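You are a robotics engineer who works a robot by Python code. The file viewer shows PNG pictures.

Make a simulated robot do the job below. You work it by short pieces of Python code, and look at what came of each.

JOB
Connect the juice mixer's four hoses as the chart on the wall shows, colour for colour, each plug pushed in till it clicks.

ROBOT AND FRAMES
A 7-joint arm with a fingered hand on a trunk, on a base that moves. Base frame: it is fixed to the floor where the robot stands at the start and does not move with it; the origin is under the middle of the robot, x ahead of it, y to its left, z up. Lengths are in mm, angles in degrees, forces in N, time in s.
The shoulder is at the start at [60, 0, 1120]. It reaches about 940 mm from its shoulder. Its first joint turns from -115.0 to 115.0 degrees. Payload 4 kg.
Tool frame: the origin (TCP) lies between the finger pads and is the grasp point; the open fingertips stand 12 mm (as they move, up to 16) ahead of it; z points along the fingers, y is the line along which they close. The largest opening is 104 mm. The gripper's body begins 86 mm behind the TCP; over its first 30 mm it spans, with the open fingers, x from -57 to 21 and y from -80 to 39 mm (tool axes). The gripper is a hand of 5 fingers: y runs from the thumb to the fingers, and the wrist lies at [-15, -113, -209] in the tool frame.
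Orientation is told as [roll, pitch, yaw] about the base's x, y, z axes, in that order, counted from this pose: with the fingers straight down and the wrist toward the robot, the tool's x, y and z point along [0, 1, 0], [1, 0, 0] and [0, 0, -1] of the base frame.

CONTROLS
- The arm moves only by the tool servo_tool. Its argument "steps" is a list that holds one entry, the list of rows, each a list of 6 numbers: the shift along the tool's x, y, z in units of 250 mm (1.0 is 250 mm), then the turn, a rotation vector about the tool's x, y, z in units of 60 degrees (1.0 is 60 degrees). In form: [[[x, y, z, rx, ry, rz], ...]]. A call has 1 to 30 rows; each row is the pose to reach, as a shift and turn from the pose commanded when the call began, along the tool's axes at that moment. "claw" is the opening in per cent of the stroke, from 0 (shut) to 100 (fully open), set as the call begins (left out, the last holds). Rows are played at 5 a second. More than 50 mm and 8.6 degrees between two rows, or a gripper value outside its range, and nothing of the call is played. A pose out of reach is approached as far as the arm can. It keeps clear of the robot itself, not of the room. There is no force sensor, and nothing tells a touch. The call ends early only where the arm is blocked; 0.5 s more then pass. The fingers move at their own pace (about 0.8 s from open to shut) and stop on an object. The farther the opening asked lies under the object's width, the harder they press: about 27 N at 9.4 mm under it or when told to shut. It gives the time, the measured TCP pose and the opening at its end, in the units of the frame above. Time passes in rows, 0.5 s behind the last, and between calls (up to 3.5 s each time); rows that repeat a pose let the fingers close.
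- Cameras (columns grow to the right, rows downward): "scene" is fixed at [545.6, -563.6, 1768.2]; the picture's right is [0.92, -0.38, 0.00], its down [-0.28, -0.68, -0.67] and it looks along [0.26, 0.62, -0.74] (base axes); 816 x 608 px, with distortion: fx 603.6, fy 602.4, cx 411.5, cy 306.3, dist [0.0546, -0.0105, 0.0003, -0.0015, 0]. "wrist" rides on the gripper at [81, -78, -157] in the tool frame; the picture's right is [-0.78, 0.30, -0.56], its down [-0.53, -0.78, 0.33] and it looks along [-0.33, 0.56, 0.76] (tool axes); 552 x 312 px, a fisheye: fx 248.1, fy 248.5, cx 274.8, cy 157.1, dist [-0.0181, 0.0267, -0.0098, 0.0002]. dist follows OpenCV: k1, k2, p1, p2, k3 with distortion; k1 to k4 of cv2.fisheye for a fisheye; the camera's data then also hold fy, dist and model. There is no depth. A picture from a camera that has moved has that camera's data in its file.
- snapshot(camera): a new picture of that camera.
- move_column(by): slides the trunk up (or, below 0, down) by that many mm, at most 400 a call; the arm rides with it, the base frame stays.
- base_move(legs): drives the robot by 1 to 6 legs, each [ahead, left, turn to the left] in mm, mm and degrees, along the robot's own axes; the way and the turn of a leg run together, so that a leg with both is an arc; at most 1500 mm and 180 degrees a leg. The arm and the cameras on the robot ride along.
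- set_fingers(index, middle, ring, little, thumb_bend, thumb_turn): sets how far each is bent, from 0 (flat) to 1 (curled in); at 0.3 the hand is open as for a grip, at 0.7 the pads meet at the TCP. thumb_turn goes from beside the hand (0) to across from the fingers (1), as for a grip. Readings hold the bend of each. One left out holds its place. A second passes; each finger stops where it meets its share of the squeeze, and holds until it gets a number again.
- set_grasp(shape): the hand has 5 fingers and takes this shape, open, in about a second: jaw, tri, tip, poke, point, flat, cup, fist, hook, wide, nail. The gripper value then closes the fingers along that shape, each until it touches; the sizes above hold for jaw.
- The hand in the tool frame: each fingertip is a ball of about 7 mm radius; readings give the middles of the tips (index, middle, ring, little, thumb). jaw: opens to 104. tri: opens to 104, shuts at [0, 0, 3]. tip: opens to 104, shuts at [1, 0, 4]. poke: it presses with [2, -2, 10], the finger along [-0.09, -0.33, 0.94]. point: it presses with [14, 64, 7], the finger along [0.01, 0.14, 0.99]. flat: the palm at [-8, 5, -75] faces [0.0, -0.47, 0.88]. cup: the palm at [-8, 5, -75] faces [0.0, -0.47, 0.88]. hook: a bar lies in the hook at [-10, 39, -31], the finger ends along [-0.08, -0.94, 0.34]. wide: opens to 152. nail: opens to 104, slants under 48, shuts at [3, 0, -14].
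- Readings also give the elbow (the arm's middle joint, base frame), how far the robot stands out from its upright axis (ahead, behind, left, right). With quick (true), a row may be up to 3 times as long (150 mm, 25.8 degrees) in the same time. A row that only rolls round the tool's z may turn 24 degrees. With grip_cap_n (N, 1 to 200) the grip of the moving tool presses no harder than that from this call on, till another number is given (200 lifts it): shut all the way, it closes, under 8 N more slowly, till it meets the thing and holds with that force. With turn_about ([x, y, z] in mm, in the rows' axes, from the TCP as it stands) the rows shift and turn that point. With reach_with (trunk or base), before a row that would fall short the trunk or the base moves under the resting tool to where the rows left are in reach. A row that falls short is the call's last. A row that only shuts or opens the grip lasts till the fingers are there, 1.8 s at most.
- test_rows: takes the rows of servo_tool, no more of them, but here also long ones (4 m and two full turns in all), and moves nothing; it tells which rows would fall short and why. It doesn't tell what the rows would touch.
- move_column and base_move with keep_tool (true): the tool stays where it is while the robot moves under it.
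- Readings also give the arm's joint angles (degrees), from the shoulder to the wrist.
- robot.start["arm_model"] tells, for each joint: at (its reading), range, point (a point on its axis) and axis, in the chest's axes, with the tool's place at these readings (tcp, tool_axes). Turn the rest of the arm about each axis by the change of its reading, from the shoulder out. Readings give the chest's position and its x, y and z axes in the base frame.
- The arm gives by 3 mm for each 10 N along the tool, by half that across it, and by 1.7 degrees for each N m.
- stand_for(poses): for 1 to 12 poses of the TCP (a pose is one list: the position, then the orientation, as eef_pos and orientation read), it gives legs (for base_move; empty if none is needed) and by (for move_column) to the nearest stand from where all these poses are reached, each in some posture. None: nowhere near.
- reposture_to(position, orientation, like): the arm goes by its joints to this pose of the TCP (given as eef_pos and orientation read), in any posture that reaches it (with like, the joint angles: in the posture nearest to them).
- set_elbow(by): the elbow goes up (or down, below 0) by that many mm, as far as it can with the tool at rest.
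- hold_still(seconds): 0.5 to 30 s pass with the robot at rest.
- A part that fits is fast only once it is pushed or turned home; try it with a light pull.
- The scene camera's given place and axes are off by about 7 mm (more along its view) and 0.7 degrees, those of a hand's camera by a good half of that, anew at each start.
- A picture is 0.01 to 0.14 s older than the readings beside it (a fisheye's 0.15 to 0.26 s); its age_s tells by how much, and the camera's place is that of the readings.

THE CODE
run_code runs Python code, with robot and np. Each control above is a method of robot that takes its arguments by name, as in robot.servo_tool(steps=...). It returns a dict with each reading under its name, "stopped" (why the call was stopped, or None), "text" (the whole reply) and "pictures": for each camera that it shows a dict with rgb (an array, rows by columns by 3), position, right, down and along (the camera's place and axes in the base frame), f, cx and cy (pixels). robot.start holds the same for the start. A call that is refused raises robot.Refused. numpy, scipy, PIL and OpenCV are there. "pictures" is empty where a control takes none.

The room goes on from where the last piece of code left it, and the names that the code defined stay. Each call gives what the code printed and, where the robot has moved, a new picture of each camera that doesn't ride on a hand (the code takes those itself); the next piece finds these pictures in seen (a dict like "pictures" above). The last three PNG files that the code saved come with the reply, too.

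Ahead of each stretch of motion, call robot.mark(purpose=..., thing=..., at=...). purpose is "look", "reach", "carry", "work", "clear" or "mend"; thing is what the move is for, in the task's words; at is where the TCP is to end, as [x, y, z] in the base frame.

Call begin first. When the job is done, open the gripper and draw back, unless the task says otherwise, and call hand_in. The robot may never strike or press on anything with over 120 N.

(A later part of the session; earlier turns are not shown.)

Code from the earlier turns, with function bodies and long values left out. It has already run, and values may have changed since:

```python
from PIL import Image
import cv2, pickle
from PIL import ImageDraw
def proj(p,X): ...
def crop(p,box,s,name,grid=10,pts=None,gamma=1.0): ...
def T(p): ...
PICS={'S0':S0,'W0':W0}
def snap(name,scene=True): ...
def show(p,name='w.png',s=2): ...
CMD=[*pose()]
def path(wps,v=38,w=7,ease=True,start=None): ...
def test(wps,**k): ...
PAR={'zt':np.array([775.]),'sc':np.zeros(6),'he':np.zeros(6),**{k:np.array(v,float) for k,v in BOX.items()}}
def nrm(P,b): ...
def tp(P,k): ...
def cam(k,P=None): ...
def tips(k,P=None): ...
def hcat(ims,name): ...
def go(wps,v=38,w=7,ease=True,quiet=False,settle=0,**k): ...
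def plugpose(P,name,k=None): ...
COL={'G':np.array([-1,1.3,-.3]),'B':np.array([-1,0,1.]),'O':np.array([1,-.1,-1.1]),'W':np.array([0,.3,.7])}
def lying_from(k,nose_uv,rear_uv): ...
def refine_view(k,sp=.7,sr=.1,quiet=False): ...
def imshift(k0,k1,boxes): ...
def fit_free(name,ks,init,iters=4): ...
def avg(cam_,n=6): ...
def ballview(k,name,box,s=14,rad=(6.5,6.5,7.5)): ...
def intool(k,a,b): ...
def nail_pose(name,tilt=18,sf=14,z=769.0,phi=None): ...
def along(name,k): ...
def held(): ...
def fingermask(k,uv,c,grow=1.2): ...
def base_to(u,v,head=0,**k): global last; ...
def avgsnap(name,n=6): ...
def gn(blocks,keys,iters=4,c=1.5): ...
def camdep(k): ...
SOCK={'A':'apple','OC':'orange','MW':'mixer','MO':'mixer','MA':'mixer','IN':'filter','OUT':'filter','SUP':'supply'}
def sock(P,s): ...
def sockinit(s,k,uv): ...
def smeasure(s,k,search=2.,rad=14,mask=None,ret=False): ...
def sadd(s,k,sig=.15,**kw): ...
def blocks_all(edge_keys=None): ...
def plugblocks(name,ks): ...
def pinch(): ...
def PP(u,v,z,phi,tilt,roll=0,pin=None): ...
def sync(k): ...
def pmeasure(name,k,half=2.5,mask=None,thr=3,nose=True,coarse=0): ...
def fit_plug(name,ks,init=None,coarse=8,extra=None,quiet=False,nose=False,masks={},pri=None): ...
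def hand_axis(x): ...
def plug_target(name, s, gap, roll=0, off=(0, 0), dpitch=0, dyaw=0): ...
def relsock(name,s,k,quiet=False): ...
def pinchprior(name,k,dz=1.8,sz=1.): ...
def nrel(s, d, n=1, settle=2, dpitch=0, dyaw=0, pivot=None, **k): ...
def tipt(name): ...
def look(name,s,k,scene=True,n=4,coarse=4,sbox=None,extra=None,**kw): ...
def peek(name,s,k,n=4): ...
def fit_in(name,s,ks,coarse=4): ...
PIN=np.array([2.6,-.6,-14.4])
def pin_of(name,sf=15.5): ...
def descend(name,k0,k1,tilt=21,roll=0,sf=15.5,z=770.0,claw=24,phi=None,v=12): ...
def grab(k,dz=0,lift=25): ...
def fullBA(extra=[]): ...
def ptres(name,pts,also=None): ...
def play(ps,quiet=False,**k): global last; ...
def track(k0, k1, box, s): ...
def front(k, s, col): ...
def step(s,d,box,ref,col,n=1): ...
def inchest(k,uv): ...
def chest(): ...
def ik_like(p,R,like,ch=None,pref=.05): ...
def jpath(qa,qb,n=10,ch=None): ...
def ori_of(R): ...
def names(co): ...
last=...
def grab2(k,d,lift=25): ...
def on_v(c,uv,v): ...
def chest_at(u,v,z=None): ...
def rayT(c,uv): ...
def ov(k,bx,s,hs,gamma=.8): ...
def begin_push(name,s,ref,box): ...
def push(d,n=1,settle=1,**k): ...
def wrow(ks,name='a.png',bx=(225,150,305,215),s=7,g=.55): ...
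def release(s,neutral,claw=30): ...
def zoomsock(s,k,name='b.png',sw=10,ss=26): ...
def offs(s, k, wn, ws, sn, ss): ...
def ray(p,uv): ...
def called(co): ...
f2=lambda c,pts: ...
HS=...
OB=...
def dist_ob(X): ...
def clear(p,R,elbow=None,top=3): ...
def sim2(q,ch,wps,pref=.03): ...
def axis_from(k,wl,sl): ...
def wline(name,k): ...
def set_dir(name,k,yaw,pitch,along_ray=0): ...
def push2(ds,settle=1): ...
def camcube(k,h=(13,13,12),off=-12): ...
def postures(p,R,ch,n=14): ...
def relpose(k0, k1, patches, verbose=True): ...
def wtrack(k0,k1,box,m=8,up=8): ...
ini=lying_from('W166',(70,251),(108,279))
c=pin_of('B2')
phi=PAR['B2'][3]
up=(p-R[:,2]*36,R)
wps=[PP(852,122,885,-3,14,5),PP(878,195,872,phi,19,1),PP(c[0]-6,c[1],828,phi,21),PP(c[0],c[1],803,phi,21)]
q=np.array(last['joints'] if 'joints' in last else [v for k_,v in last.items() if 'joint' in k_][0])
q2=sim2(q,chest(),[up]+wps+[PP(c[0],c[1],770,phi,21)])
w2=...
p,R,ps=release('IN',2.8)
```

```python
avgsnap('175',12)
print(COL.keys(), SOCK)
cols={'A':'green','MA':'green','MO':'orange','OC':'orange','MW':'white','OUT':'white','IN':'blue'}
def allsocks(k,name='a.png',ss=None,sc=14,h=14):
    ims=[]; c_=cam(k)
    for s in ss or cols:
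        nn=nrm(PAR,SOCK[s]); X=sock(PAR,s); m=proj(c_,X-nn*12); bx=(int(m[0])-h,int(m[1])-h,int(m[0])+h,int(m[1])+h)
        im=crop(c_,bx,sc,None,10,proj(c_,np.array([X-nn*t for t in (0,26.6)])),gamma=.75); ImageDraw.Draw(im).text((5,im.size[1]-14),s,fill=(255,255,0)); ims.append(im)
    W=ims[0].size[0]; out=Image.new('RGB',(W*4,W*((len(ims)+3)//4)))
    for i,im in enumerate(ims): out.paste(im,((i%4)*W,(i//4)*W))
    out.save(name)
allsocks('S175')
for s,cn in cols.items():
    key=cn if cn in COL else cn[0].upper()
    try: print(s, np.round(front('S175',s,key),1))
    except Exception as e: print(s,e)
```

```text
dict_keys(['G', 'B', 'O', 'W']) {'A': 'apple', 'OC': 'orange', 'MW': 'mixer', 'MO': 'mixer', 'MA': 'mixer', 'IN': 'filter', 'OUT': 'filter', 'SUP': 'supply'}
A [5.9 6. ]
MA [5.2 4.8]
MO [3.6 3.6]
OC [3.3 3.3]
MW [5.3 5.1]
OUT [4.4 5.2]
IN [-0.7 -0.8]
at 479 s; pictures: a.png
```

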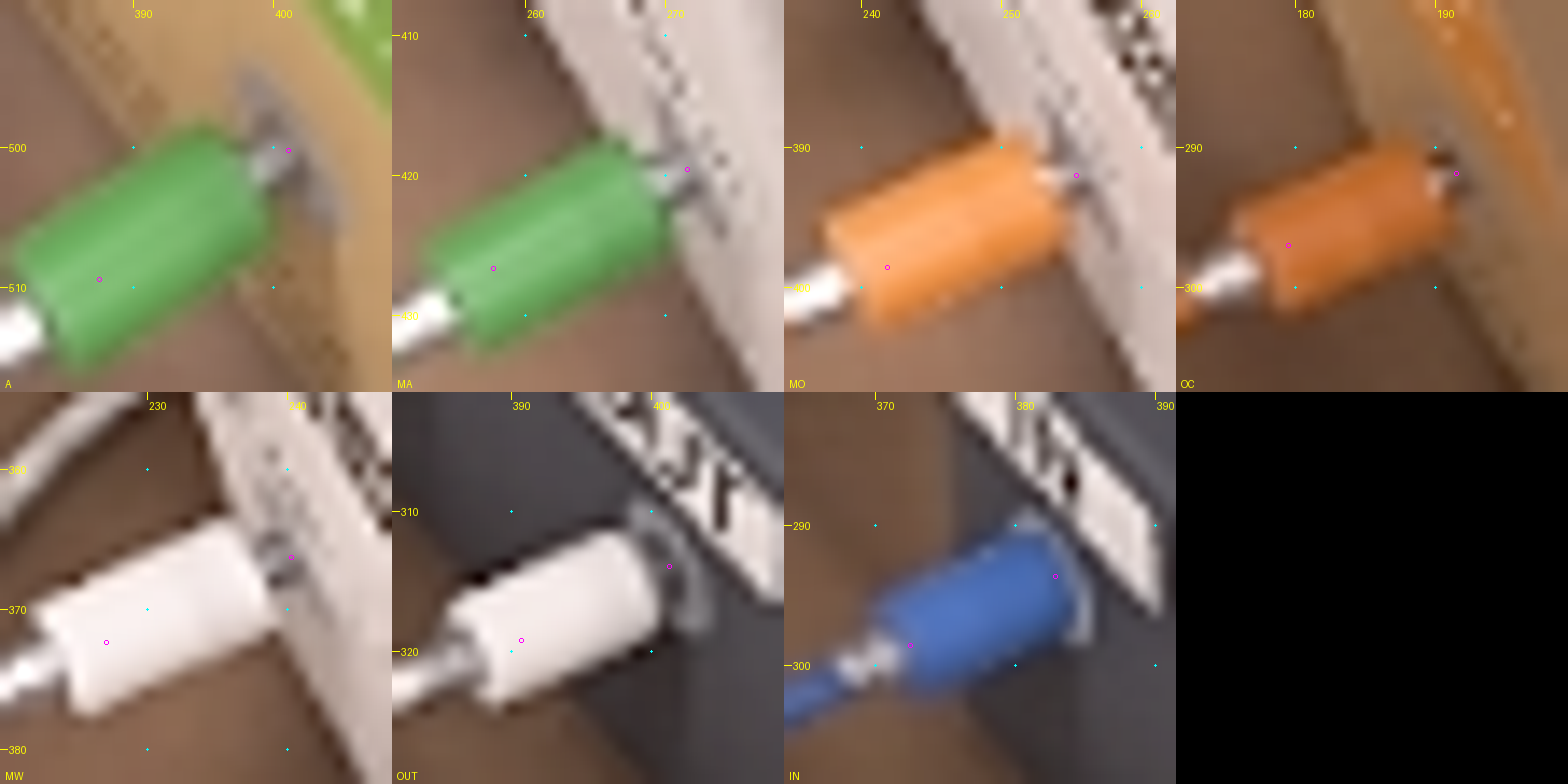

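```python
descend('B2','W175','176',tilt=21,sf=16.0,z=770.0,claw=26)
```

```text
t 481.1 TCP(T) [930.61 215.96 753.  ] ori [20.9, 0.3, -84.0] w 27.8 stopped None 
 q [-5.9, 93.3, 23.0, 52.4, 97.6, -63.1, -11.3] elbow [ 665.42  210.65 1213.2 ] base [262.33 169.51] 13.4 chest z 1232.7
 err(T) [ 0.9  -1.57 -2.62] rot [ 0.31  0.06 -0.04] tips [1.7, 20.7, -14.8] [3.5, -21.7, -15.3]
W176 d [-0.62  1.89  1.03 -0.04 -0.    0.13] 59 0.22
B2 [944.04 218.27 771.16  -8.92   0.87] sd [0.19 0.26 0.4  0.82 1.01] rms [0.41] n [27]
tips rel. plug front (along, left, up): index,thumb [[-17.2, -23.0, -2.6], [-16.9, 19.5, -1.3]] z [768.3 769.6]
at 481 s; pictures: scene, a.png
```

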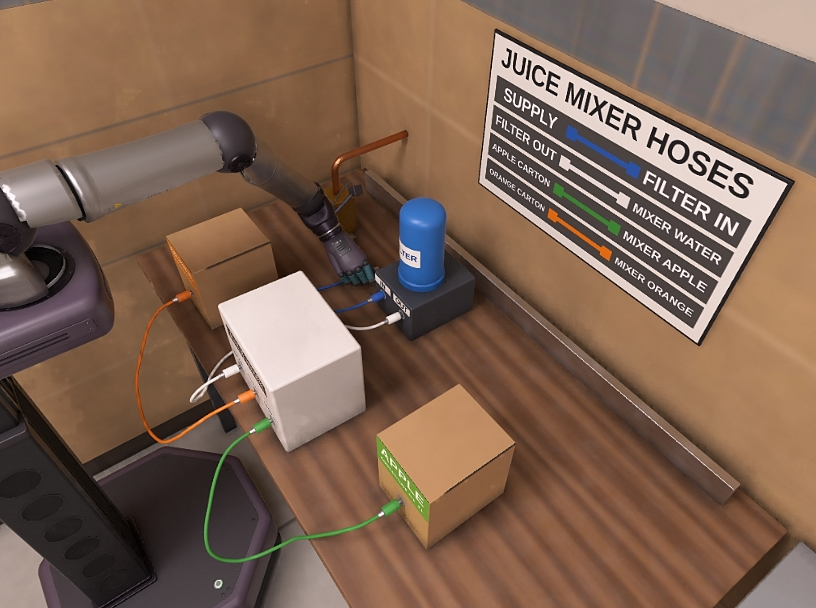

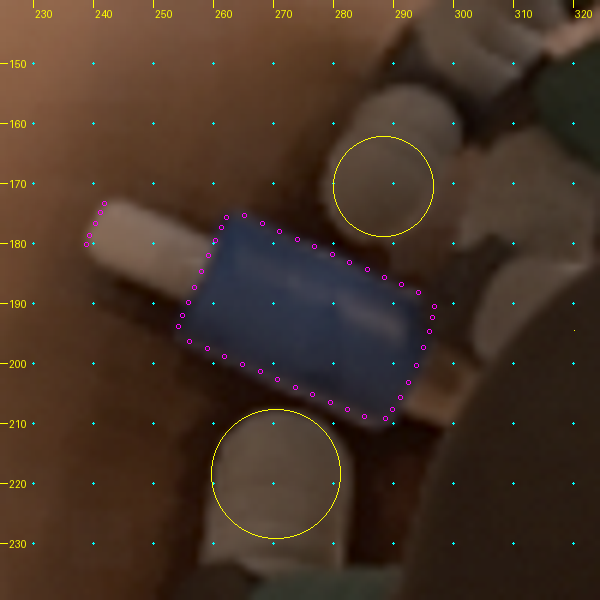

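```python
grab2('177',[0.5,0.8,0.2],lift=28); refine_view('W177')
h0=PAR['hB1'].copy(); h0[:]=[17,0.2,-8,0,17]
fit_plug('hB2',['W177'],init=h0,extra=pinchprior('hB2','W177'),coarse=5)
hcat([ov('W177',(228,150,318,225),7,[(PAR['hB2'],(255,0,255))],.6),ov('S177',(350,245,390,285),14,[(PAR['hB2'],(255,0,255))],.7)],'b.png')
```

```text
t 484.4 TCP(T) [929.55 217.13 779.3 ] ori [20.8, 0.3, -84.0] w 9.7 stopped None 
 q [-5.2, 89.4, 23.5, 56.3, 97.8, -64.1, -11.1] elbow [ 666.9   206.49 1235.7 ] base [262.33 169.51] 13.4 chest z 1232.6
 err(T) [-0.66 -1.19 -4.52] rot [ 0.32  0.16 -0.04] tips [3.2, 12.6, -12.9] [2.1, -14.1, -16.0]
width 14.6 9.7
W177 d [-0.09  0.75  1.01 -0.06  0.04  0.1 ] 64 0.32
hB2 [ 19.73  -1.39 -10.59  -2.26  17.05] sd [0.35 0.42 0.75 1.56 2.74] rms [0.2] n [24]
at 485 s; pictures: scene, a.png, b.png
```

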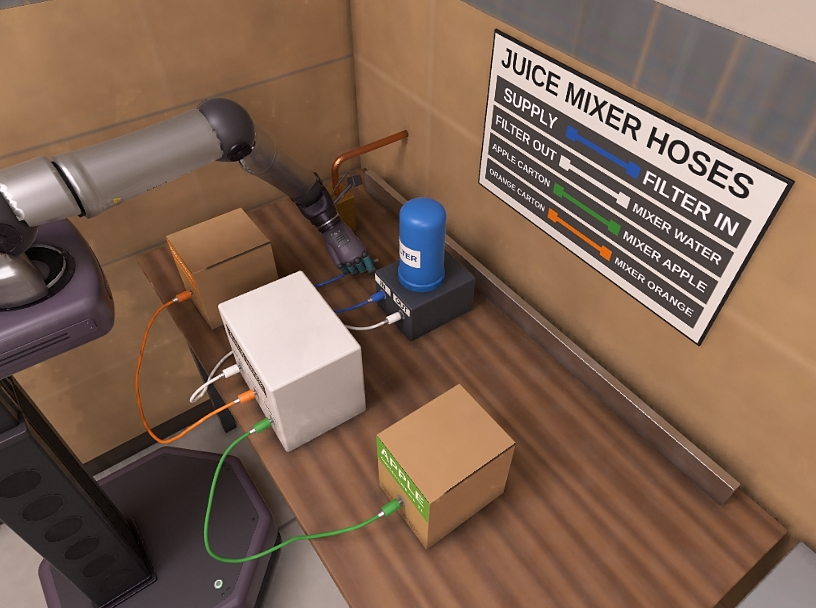

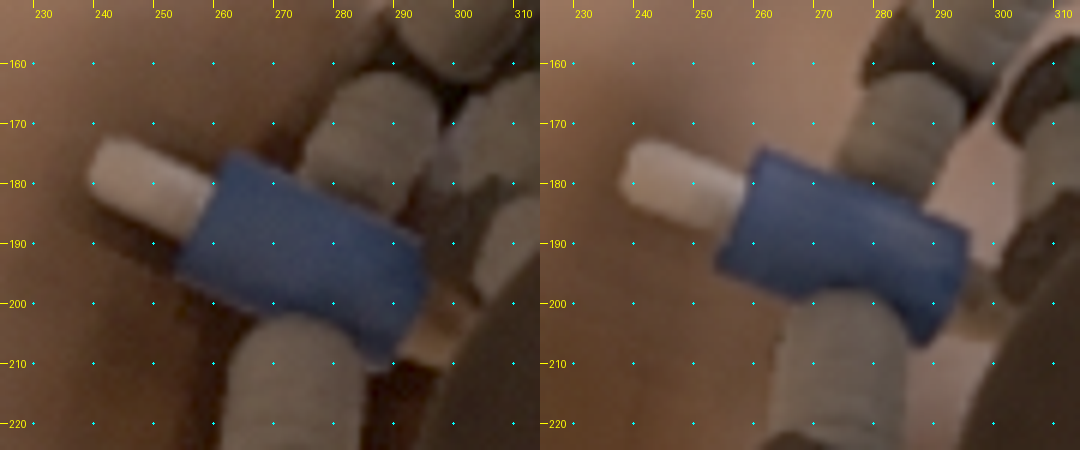

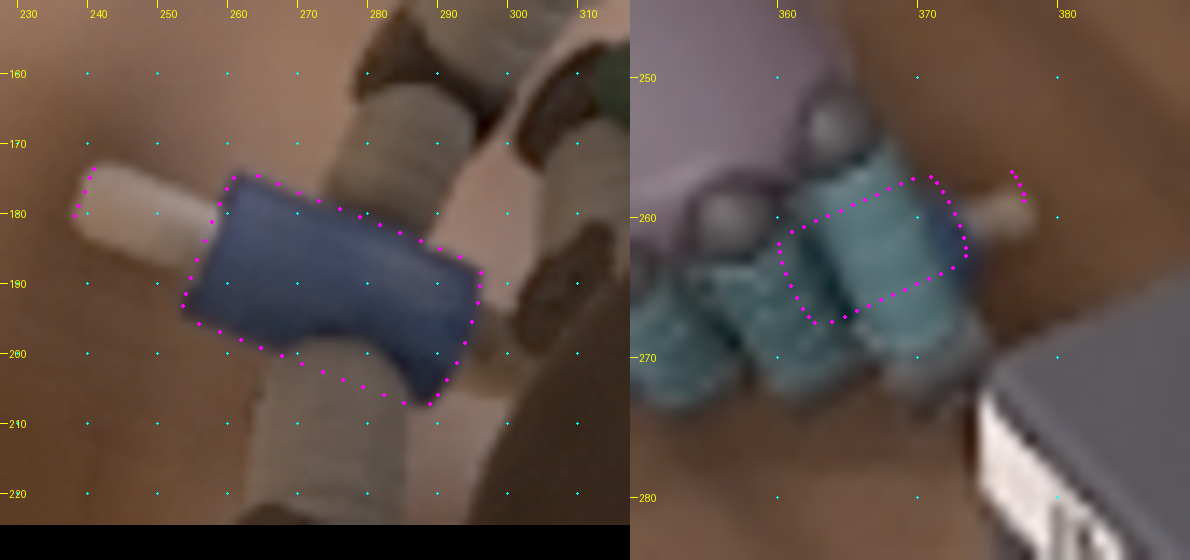

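```python
avgsnap('177',14); refine_view('W177')
hcat([crop(PICS['S177'],(330,245,390,290),20,None,5,gamma=.7)],'a.png')
c_=cam('S177'); F,a=plugpose(PAR,'hB2','S177'); print(proj(c_,np.array([F+a*14,F,F-a*26.6,F-a*37,F-a*50,F-a*65])).round(1))
print(proj(c_,tips('W177')[[0,4]]).round(1))
X=sock(PAR,'SUP'); print(proj(c_,X))
```

```text
W177 d [-0.09  0.76  1.01 -0.06  0.04  0.1 ] 64 0.32
[[377.1 257.9]
 [371.8 260.2]
 [361.8 264.6]
 [357.9 266.3]
 [352.9 268.5]
 [347.2 271.1]]
[[368.2 267.2]
 [362.4 259.8]]
[327.81 213.16]
at 485 s; pictures: a.png
```

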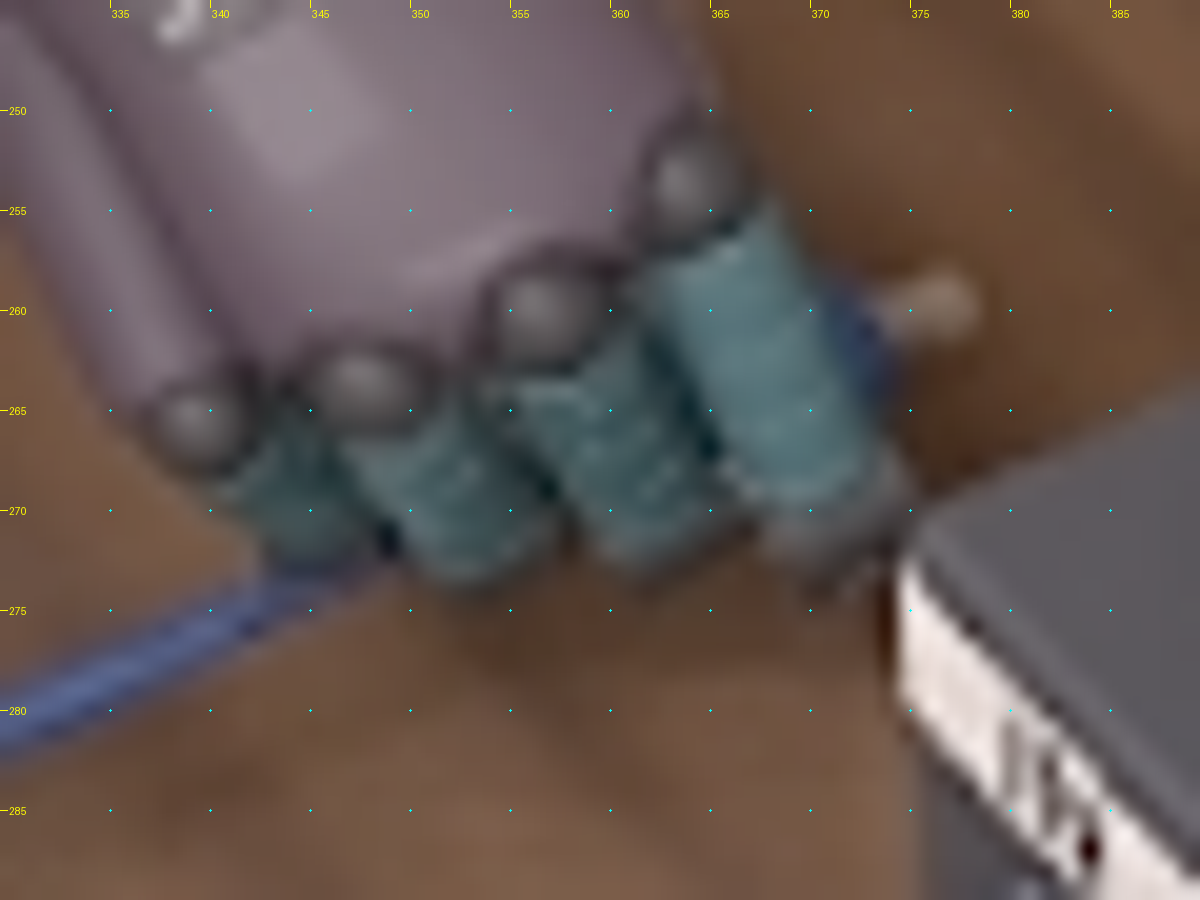

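```python
a_=axis_from('177',wline('hB2','177'),np.array([(377.5,259.4),(345,273.2)]))
set_dir('hB2','177',np.degrees(np.arcsin(a_[1])),np.degrees(np.arctan2(a_[2],a_[0])),2.5); print(PAR['hB2'])
F,a=plugpose(PAR,'hB2','S177'); print(proj(c_,np.array([F+a*14,F,F-a*65])).round(1))
sync('W177')
tg=plug_target('hB2','SUP',38,0); print(T(tg[0]),ori_of(tg[1]))
w2=[PP(905,232,822,-4,20),PP(868,300,838,0,18),PP(864,375,830,1,17),tg]
q=np.array([v for k_,v in last.items() if 'joint' in k_][0])
sim2(q,chest(),w2+[plug_target('hB2','SUP',-14)]); test(w2+[plug_target('hB2','SUP',-26)])
print([j['range'] for j in robot.start['arm_model']['joints']] if 'joints' in robot.start['arm_model'] else robot.start['arm_model'])
```

```text
yaw -1.9 pitch 17.9 angle between planes 70
hB2 [ 19.74  -1.38 -10.53  -1.92  17.84] sd [0.35 0.38 0.63 0.82 0.49] rms [0.19] n [24]
[18.87 -0.3  -8.46 -1.92 17.84]
[[377.3 258.9]
 [372.1 261.2]
 [347.3 271.7]]
[869.49 403.83 805.74] [ 17.84   0.   -78.51]
0 q [ -6.  83.  22.  66.  98. -63.  -9.] err 0.0 elbow [ 668.  211. 1276.] way (30, 'index', 'filter') end [(41, 'index', 'filter'), (61, 'knuckle', 'filter')]
1 q [-12.  79.  24.  72. 100. -66.  -7.] err 0.0 elbow [ 659.  247. 1296.] way (45, 'camera', 'pipeH') end [(48, 'camera', 'pipeH'), (48, 'camera', 'pipeV')]
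2 q [-20.  84.  26.  61. 104. -71. -10.] err 0.0 elbow [ 650.  293. 1268.] way (45, 'camera', 'pipeH') end [(45, 'heel', 'carton'), (47, 'tube2', 'carton')]
3 q [-23.  89.  28.  52. 106. -75. -11.] err 0.0 elbow [ 644.  314. 1239.] way (36, 'wrist', 'wallL') end [(36, 'wrist', 'wallL'), (52, 'palmL', 'carton')]
4 q [-24.  96.  31.  34. 105. -78. -22.] err 0.0 elbow [ 640.  318. 1198.] way (12, 'thumb', 'supply') end [(12, 'thumb', 'supply'), (14, 'index', 'supply')]
10 rows: every row is in reach
fingertips at the last pose, as now bent (base frame): [[817.0, 595.0, 819.0], [789.0, 604.0, 859.0], [771.0, 603.0, 860.0], [758.0, 601.0, 861.0], [810.0, 621.0, 821.0]]
{'at': [38.08, 11.4, -15.54, 100.83, 41.95, 51.63, -74.7], 'range': [[-112.0, 112.0], [-18.0, 155.0], [-147.0, 147.0], [2.0, 152.0], [-164.0, 164.0], [-115.0, 115.0], [-172.0, 172.0]], 'point': [[59.2, 0.1, -99.8], [59.1, 0.2, 0.2], [75.4, -12.6, 103.1], [113.3, -42.4, 343.3], [173.7, -127.2, 301.8], [301.9, -307.2, 213.6], [344.1, -307.2, 157.7]], 'axis': [[0.0008, -0.0001, -1.0], [0.6168, 0.7871, 0.0004], [0.1548, -0.1217, 0.9804], [0.801, 0.5963, -0.0524], [0.5389, -0.7565, -0.3706], [0.77, 0.2639, 0.581], [0.6024, -0.0004, -0.7982]], 'slides': [False, False, False, False, False, False, False], 'tcp': [415.5, -292.3, 4.5], 'tool_axes': [[0.0002, 1.0, -0.0004], [1.0, -0.0002, 0.0007], [0.0007, -0.0004, -1.0]]}
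at 485 s; pictures: scene
```

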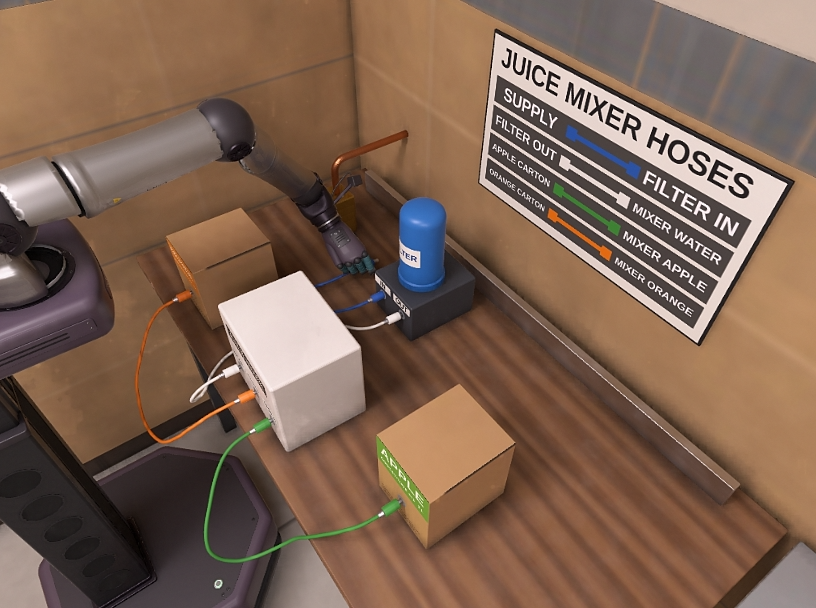

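```python
robot.mark(purpose='carry',thing='second plug of the blue hose to SUPPLY',at=[float(t) for t in tg[0]])
go(w2,v=30,settle=2)
peek('hB2','SUP','178',8); zoomsock('SUP','178'); show(PICS['W178'],'w.png',2)
```

```text
t 486.9 TCP(T) [867.94 401.85 804.  ] ori [17.8, 0.1, -78.6] w 10.2 stopped None 
 q [-21.6, 89.3, 30.9, 52.9, 102.5, -76.0, -9.9] elbow [ 644.17  302.13 1236.4 ] base [262.33 169.51] 13.4 chest z 1232.5
 err(T) [-1.55 -1.97 -1.74] rot [ 0.1   0.03 -0.09] tips [2.6, 10.2, -14.3] [2.0, -14.4, -14.9]
nose tip rel. socket: depth -38.5 left -2.2 up -1.3 | yaw -0.1 pitch 0.1
W socket [190.3 158.7] px/mm depth [-1.22 -0.52] left [-0.58  1.11] up [-0.   -0.66]
S socket [327.8 213.2] px/mm depth [ 0.35 -0.15] left [-0.21 -0.21] up [-0.04 -0.32]
at 487 s; pictures: scene, a.png, b.png, w.png
```

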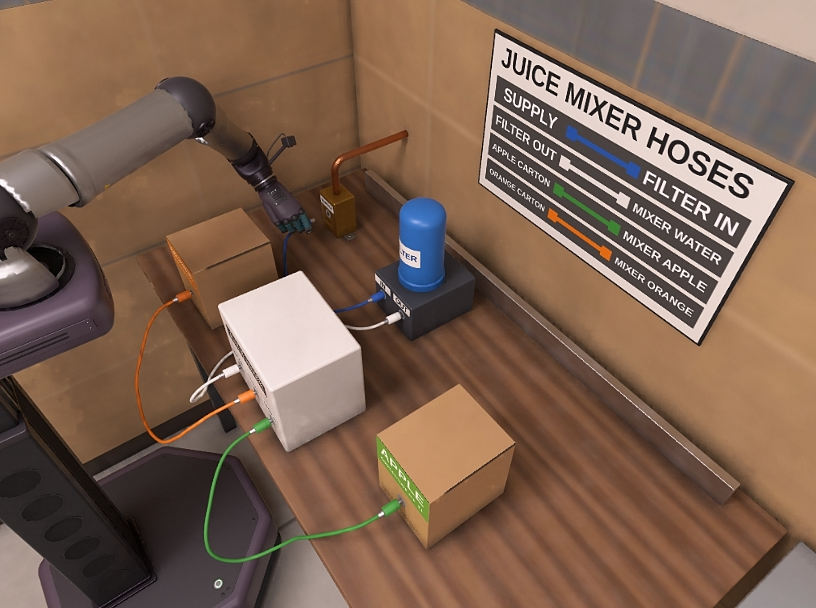

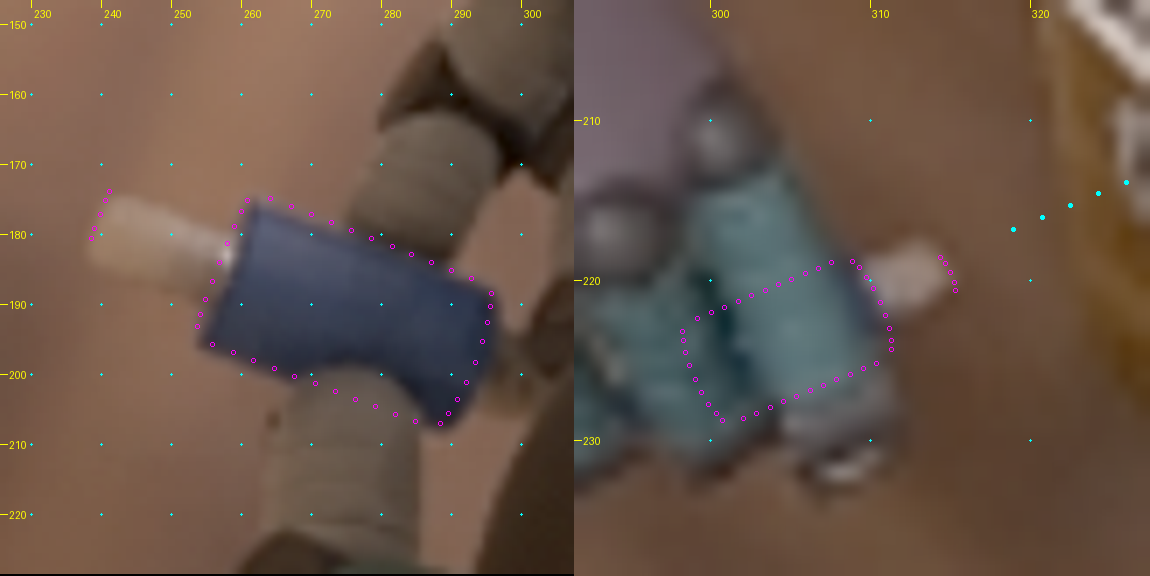

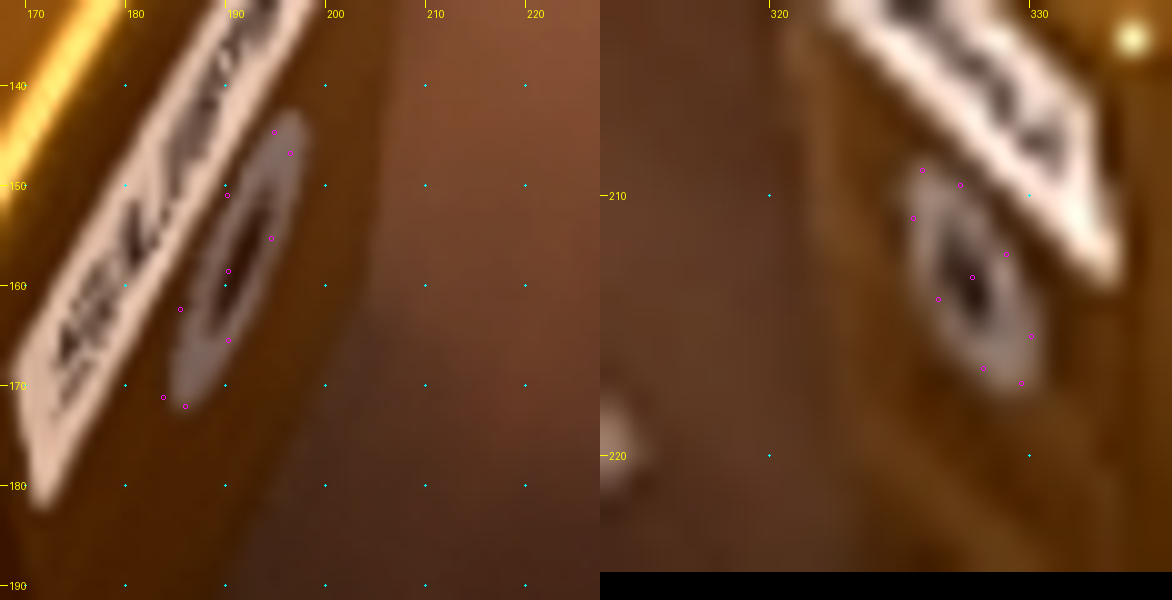

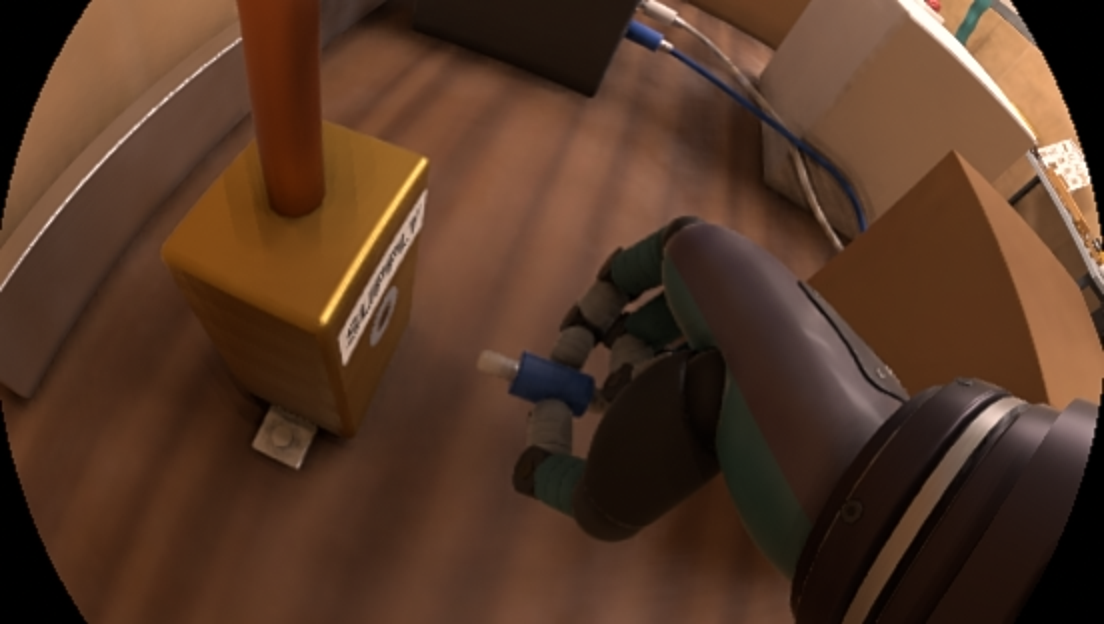

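```python
h_old=PAR['hB2'].copy()
set_dir('hB2','178',-2.5,17.8,2.5); print(h_old,PAR['hB2'])
relsock('hB2','SUP','W178')
for c_ in 'WS':
    F,a=plugpose(PAR,'hB2',c_+'178'); print(c_,proj(cam(c_+'178'),np.array([F+a*14,F,F-a*26.6])).round(1).tolist())
hcat([ov('W178',(228,160,308,215),8,[(PAR['hB2'],(255,0,255))],.6),crop(PICS['S178'],(275,205,335,250),13,None,5,gamma=.7)],'a.png')
offs('SUP','178',(239.0,179.4),(191.4,157.6),(314.6,219.0),(327.7,213.2))
```

```text
hB2 [ 19.44  -2.39 -10.96  -2.86  17.82] sd [0.35 0.38 0.63 0.81 0.49] rms [0.15] n [23]
[18.87 -0.3  -8.46 -1.92 17.84] [18.56 -1.32 -8.88 -2.86 17.82]
nose tip rel. socket: depth -38.9 left -0.9 up -1.0 | yaw 0.9 pitch 0.1
W [[239.9, 178.7], [257.9, 185.6], [291.4, 198.1]]
S [[314.3, 219.4], [309.3, 221.5], [299.7, 225.6]]
depth, left, up [-38.9   0.4  -1.4]
at 487 s; pictures: a.png
```

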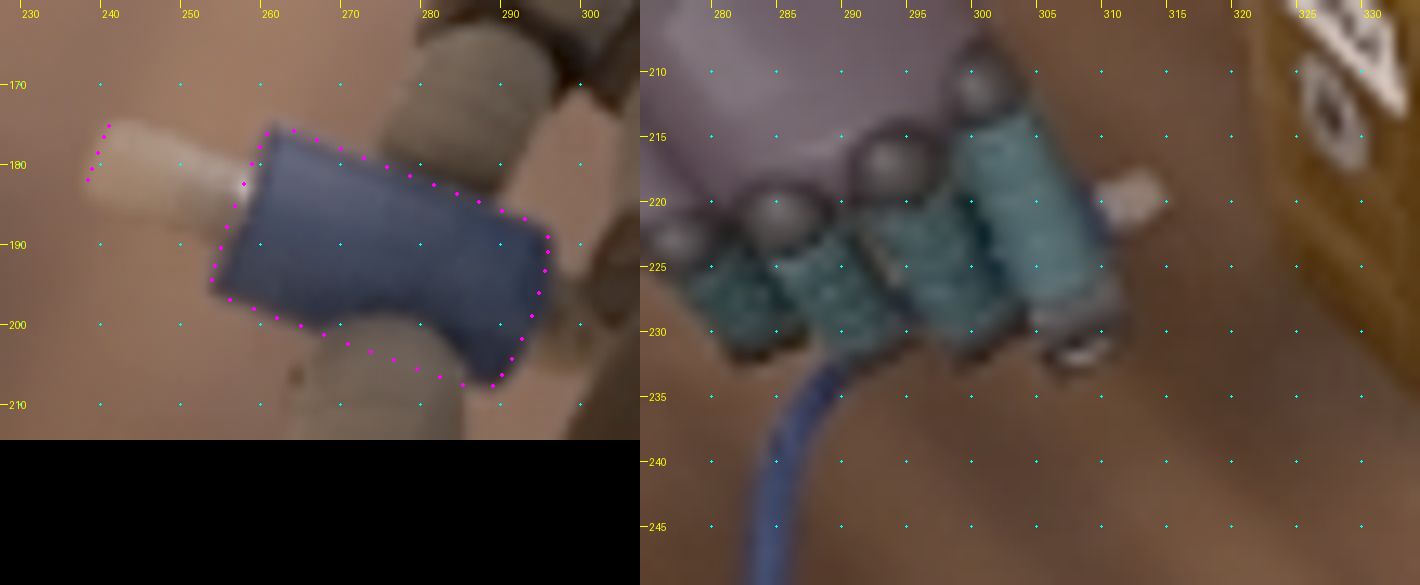

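```python
sync('W178')
tg=plug_target('hB2','SUP',5,0,off=(-0.9,0.4),dpitch=0.5,dyaw=0)
go([tg],v=14,w=3,settle=2)
peek('hB2','SUP','179',8); zoomsock('SUP','179')
```

```text
t 488.4 TCP(T) [903.78 402.6  804.6 ] ori [18.3, 0.0, -79.2] w 10.1 stopped None 
 q [-22.7, 93.3, 31.5, 41.4, 103.1, -77.6, -16.7] elbow [ 641.92  309.96 1215.1 ] base [262.33 169.51] 13.4 chest z 1232.5
 err(T) [ 0.79  0.42 -0.98] rot [-0.02  0.02  0.25] tips [3.3, 10.6, -14.1] [4.5, -14.5, -14.8]
nose tip rel. socket: depth -4.4 left -0.2 up 0.8 | yaw 0.2 pitch 0.6
W socket [234.  177.1] px/mm depth [-1.28 -0.5 ] left [-0.45  1.16] up [ 0.19 -0.57]
S socket [327.8 213.2] px/mm depth [ 0.35 -0.15] left [-0.21 -0.21] up [-0.04 -0.32]
at 490 s; pictures: scene, a.png, b.png
```

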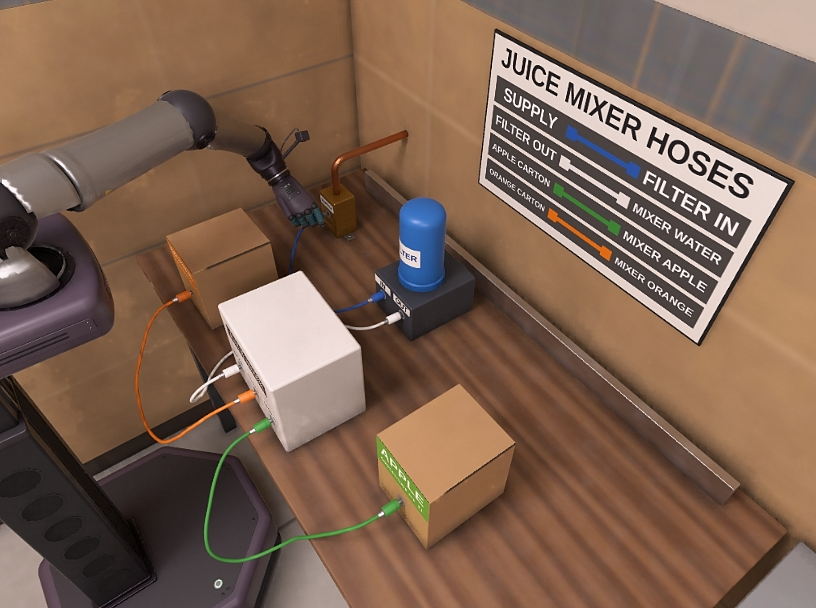

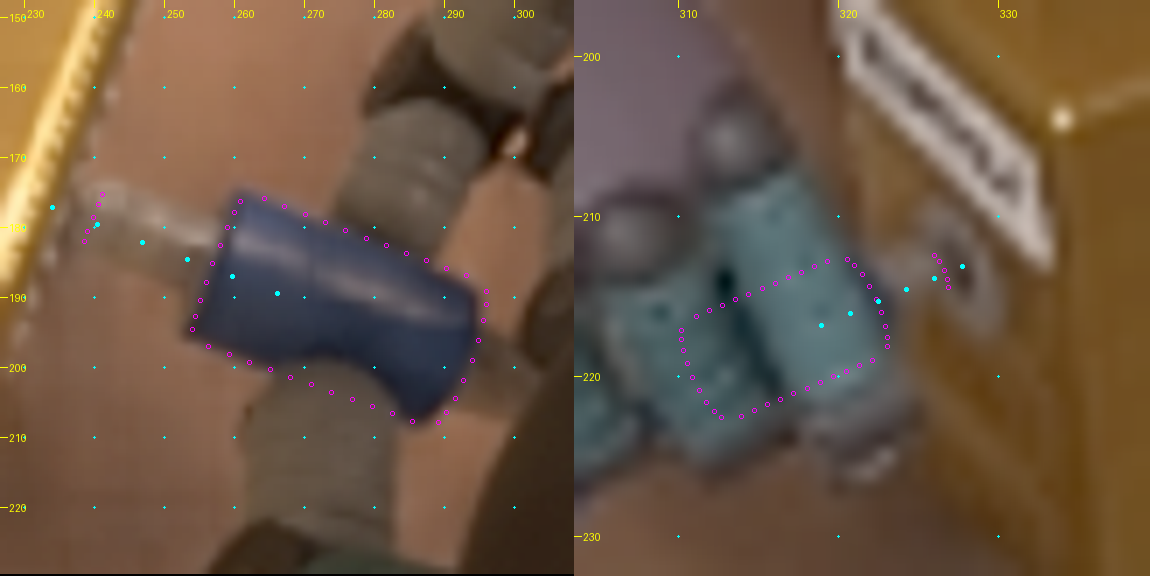

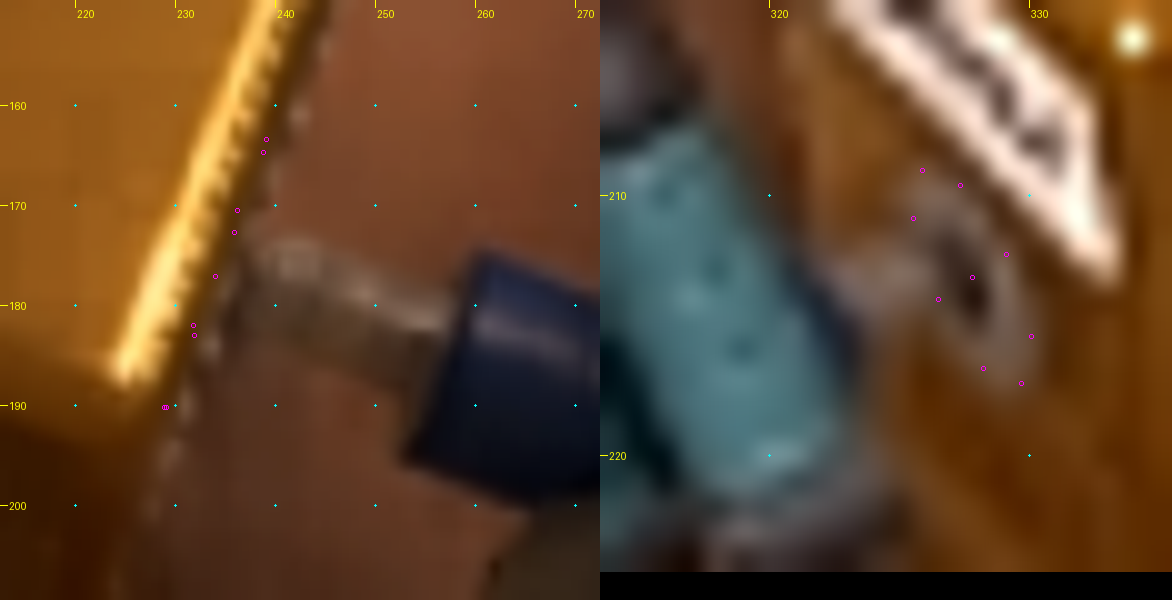

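```python
set_dir('hB2','179',-2.0,17.8,2.5); print(PAR['hB2']); relsock('hB2','SUP','W179')
for c_ in 'WS':
    F,a=plugpose(PAR,'hB2',c_+'179'); print(c_,proj(cam(c_+'179'),np.array([F+a*14,F,F-a*26.6])).round(1).tolist())
print('hand shift 178->179',)
# nose in the scene picture: difference against the picture without the nose there
d_=PICS['S179']['rgb'].astype(float)-PICS['S178']['rgb'].astype(float)
hcat([crop(np.clip(128+d_*3,0,255).astype(np.uint8),(315,203,335,223),30,None,2),crop(PICS['S179'],(315,203,335,223),30,None,2,gamma=.7)],'a.png')
offs('SUP','179',(238.5,177.4),(235.1,176.0),(326.0,213.0),(327.7,213.2))
```

```text
hB2 [ 20.03  -1.95 -10.    -1.4   17.91] sd [0.36 0.39 0.65 0.75 0.49] rms [0.25] n [24]
[19.17 -0.87 -7.91 -1.4  17.91]
nose tip rel. socket: depth -3.5 left -1.0 up 0.1 | yaw -1.3 pitch 0.5
W [[239.0, 177.7], [256.8, 185.0], [289.9, 198.2]]
S [[326.8, 213.8], [321.8, 215.9], [312.2, 219.7]]
hand shift 178->179
depth, left, up [-2.8  1.   1.9]
at 490 s; pictures: a.png
```

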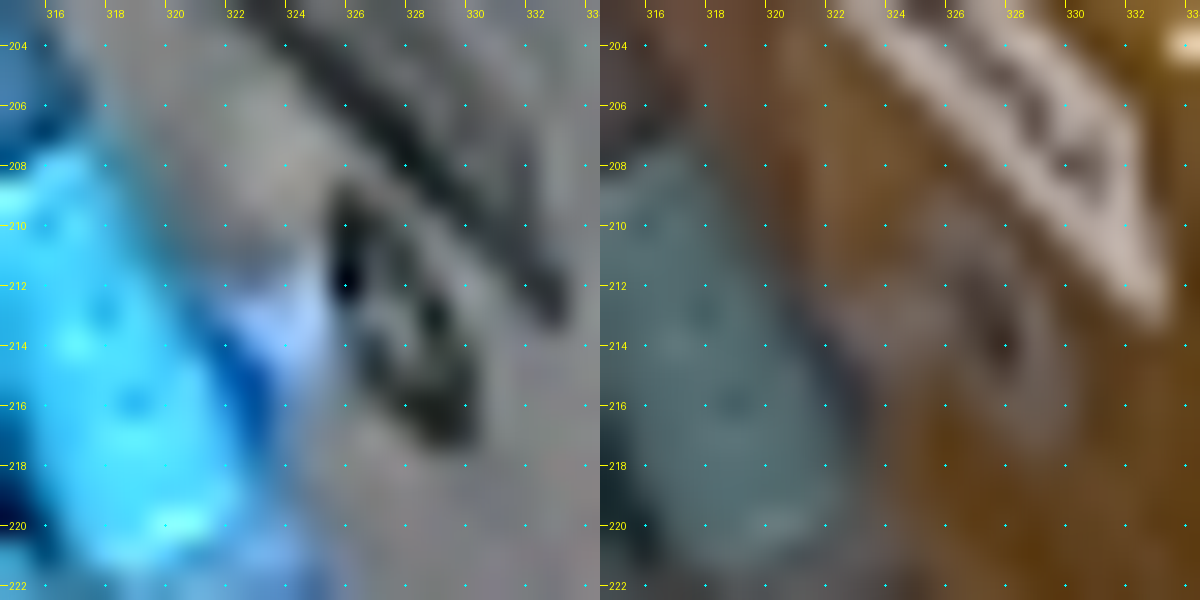

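```python
def ptrack(k0,k1,box,guess,m=5,up=8):
    x0,y0,x1,y1=box; gx,gy=[int(round(t)) for t in guess]; f=lambda k:PICS[k]['rgb'].astype(np.float32)
    A=cv2.resize(f(k0)[y0:y1,x0:x1],None,fx=up,fy=up,interpolation=cv2.INTER_CUBIC); Bm=cv2.resize(f(k1)[y0+gy-m:y1+gy+m,x0+gx-m:x1+gx+m],None,fx=up,fy=up,interpolation=cv2.INTER_CUBIC)
    r=cv2.matchTemplate(Bm,A,cv2.TM_CCOEFF_NORMED); j,i=np.unravel_index(r.argmax(),r.shape); return np.array([i,j])/up-m+[gx,gy],r.max()
hp=lambda k,v:proj(cam('S'+k),tp(PAR,'W'+k)[0]+tp(PAR,'W'+k)[1]@np.array(v,float))
g=hp('179',(10,50,-45))-hp('178',(10,50,-45)); print('model',g,'seen',ptrack('S178','S179',(292,214,308,232),g))
g=hp('179',(0,35,-80))-hp('178',(0,35,-80)); print('model',g,'seen',ptrack('S178','S179',(280,200,302,222),g))
print(PAR['dW178'],PAR['dW179'])
hcat([crop(PICS['S178'],(280,205,320,245),15,None,5,gamma=.7),crop(PICS['S179'],(292,200,332,240),15,None,5,gamma=.7)],'a.png')
wrow(['178','179'],name='b.png',bx=(230,160,310,215),s=8)
```

```text
model [12.18 -6.05] seen (array([13.12, -6.  ]), np.float32(0.9314472))
model [12.43 -6.03] seen (array([13.  , -5.88]), np.float32(0.9803815))
[ 1.1  -0.    0.18 -0.01 -0.02 -0.07] [-0.19  0.28  1.09  0.06 -0.   -0.03]
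at 490 s; pictures: a.png, b.png
```

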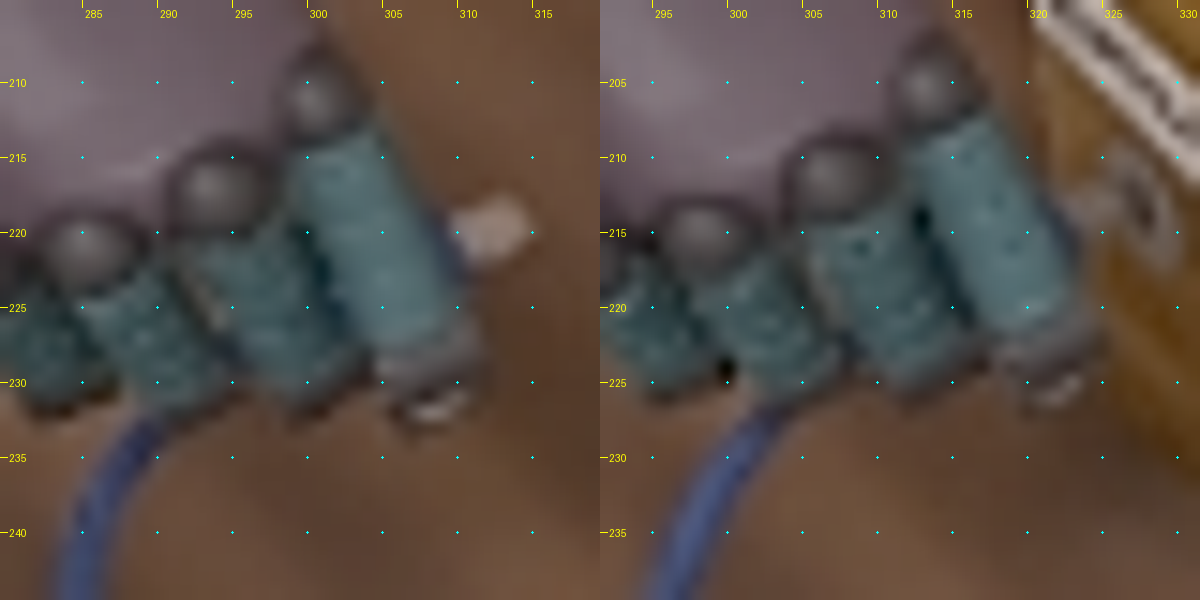

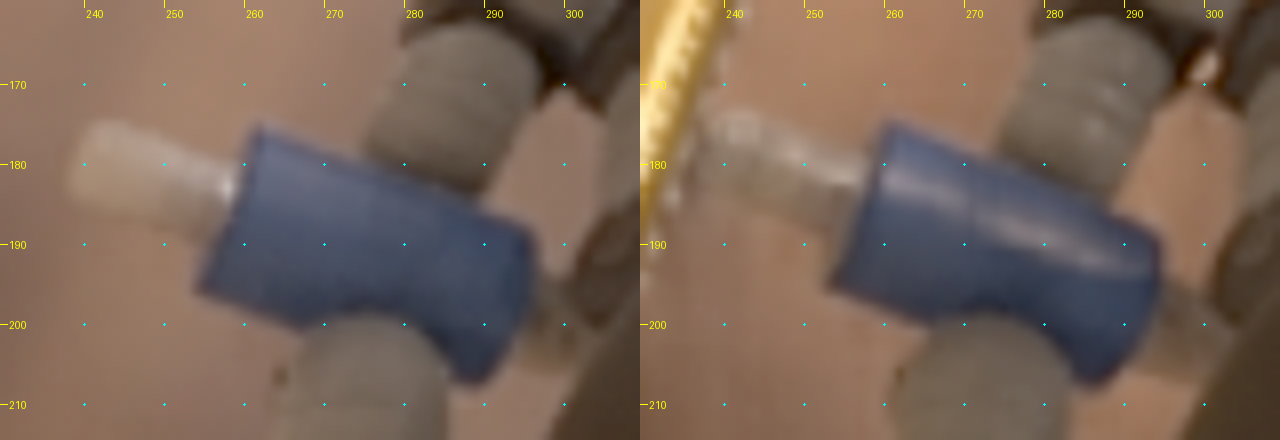

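```python
set_dir('hB2','179',-3.0,13.8,2.0); print(PAR['hB2']); relsock('hB2','SUP','W179')
for c_ in 'WS':
    F,a=plugpose(PAR,'hB2',c_+'179'); print(c_,proj(cam(c_+'179'),np.array([F+a*14,F+a*7,F,F-a*26.6])).round(1).tolist())
hcat([ov('W179',(228,160,308,215),8,[(PAR['hB2'],(255,0,255))],.6),ov('S179',(308,200,338,230),15,[(PAR['hB2'],(255,0,255))],.6)],'a.png')
```

```text
hB2 [ 19.96  -2.2  -10.56  -3.47  13.9 ] sd [0.38 0.41 0.69 0.77 0.5 ] rms [0.3] n [24]
[19.27 -1.33 -8.89 -3.47 13.9 ]
nose tip rel. socket: depth -3.7 left -0.0 up 2.0 | yaw 0.8 pitch 4.5
W [[239.3, 177.8], [248.2, 181.5], [257.1, 185.1], [289.8, 198.1]]
S [[326.4, 213.1], [324.0, 214.3], [321.6, 215.5], [312.3, 220.1]]
at 490 s; pictures: a.png
```

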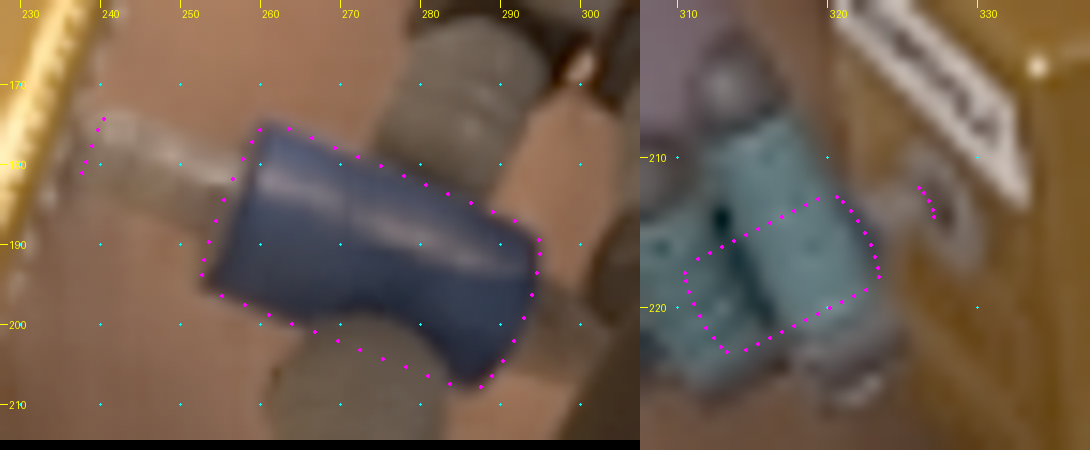

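```python
sync('W179')
kw=dict(off=(-0.8,-0.2),dpitch=0.7,dyaw=0)
t1,t2,t3=[plug_target('hB2','SUP',g_,0,**kw) for g_ in (3,0,-6)]
robot.mark(purpose='work',thing='second plug of the blue hose into SUPPLY',at=[float(t) for t in plug_target('hB2','SUP',-14,0,**kw)[0]])
mid=path([t1],v=3,w=2.2,ease=False)
play(mid+[t1,t2,plug_target('hB2','SUP',-3,0,**kw),t3,t3])
peek('hB2','SUP','180',8)
```

```text
t 492.4 TCP(T) [911.59 403.01 804.7 ] ori [14.7, -0.2, -80.3] w 9.6 stopped None 
 q [-23.6, 96.2, 33.3, 32.7, 105.4, -81.1, -24.3] elbow [ 640.68  318.17 1195.1 ] base [262.33 169.51] 13.4 chest z 1232.4
 err(T) [-0.82  0.48 -1.04] rot [-0.25 -0.08 -0.24] tips [3.0, 10.4, -14.1] [4.1, -14.2, -15.4]
nose tip rel. socket: depth 5.7 left -0.0 up 1.0 | yaw -0.3 pitch 1.0
at 492 s; pictures: scene, a.png
```

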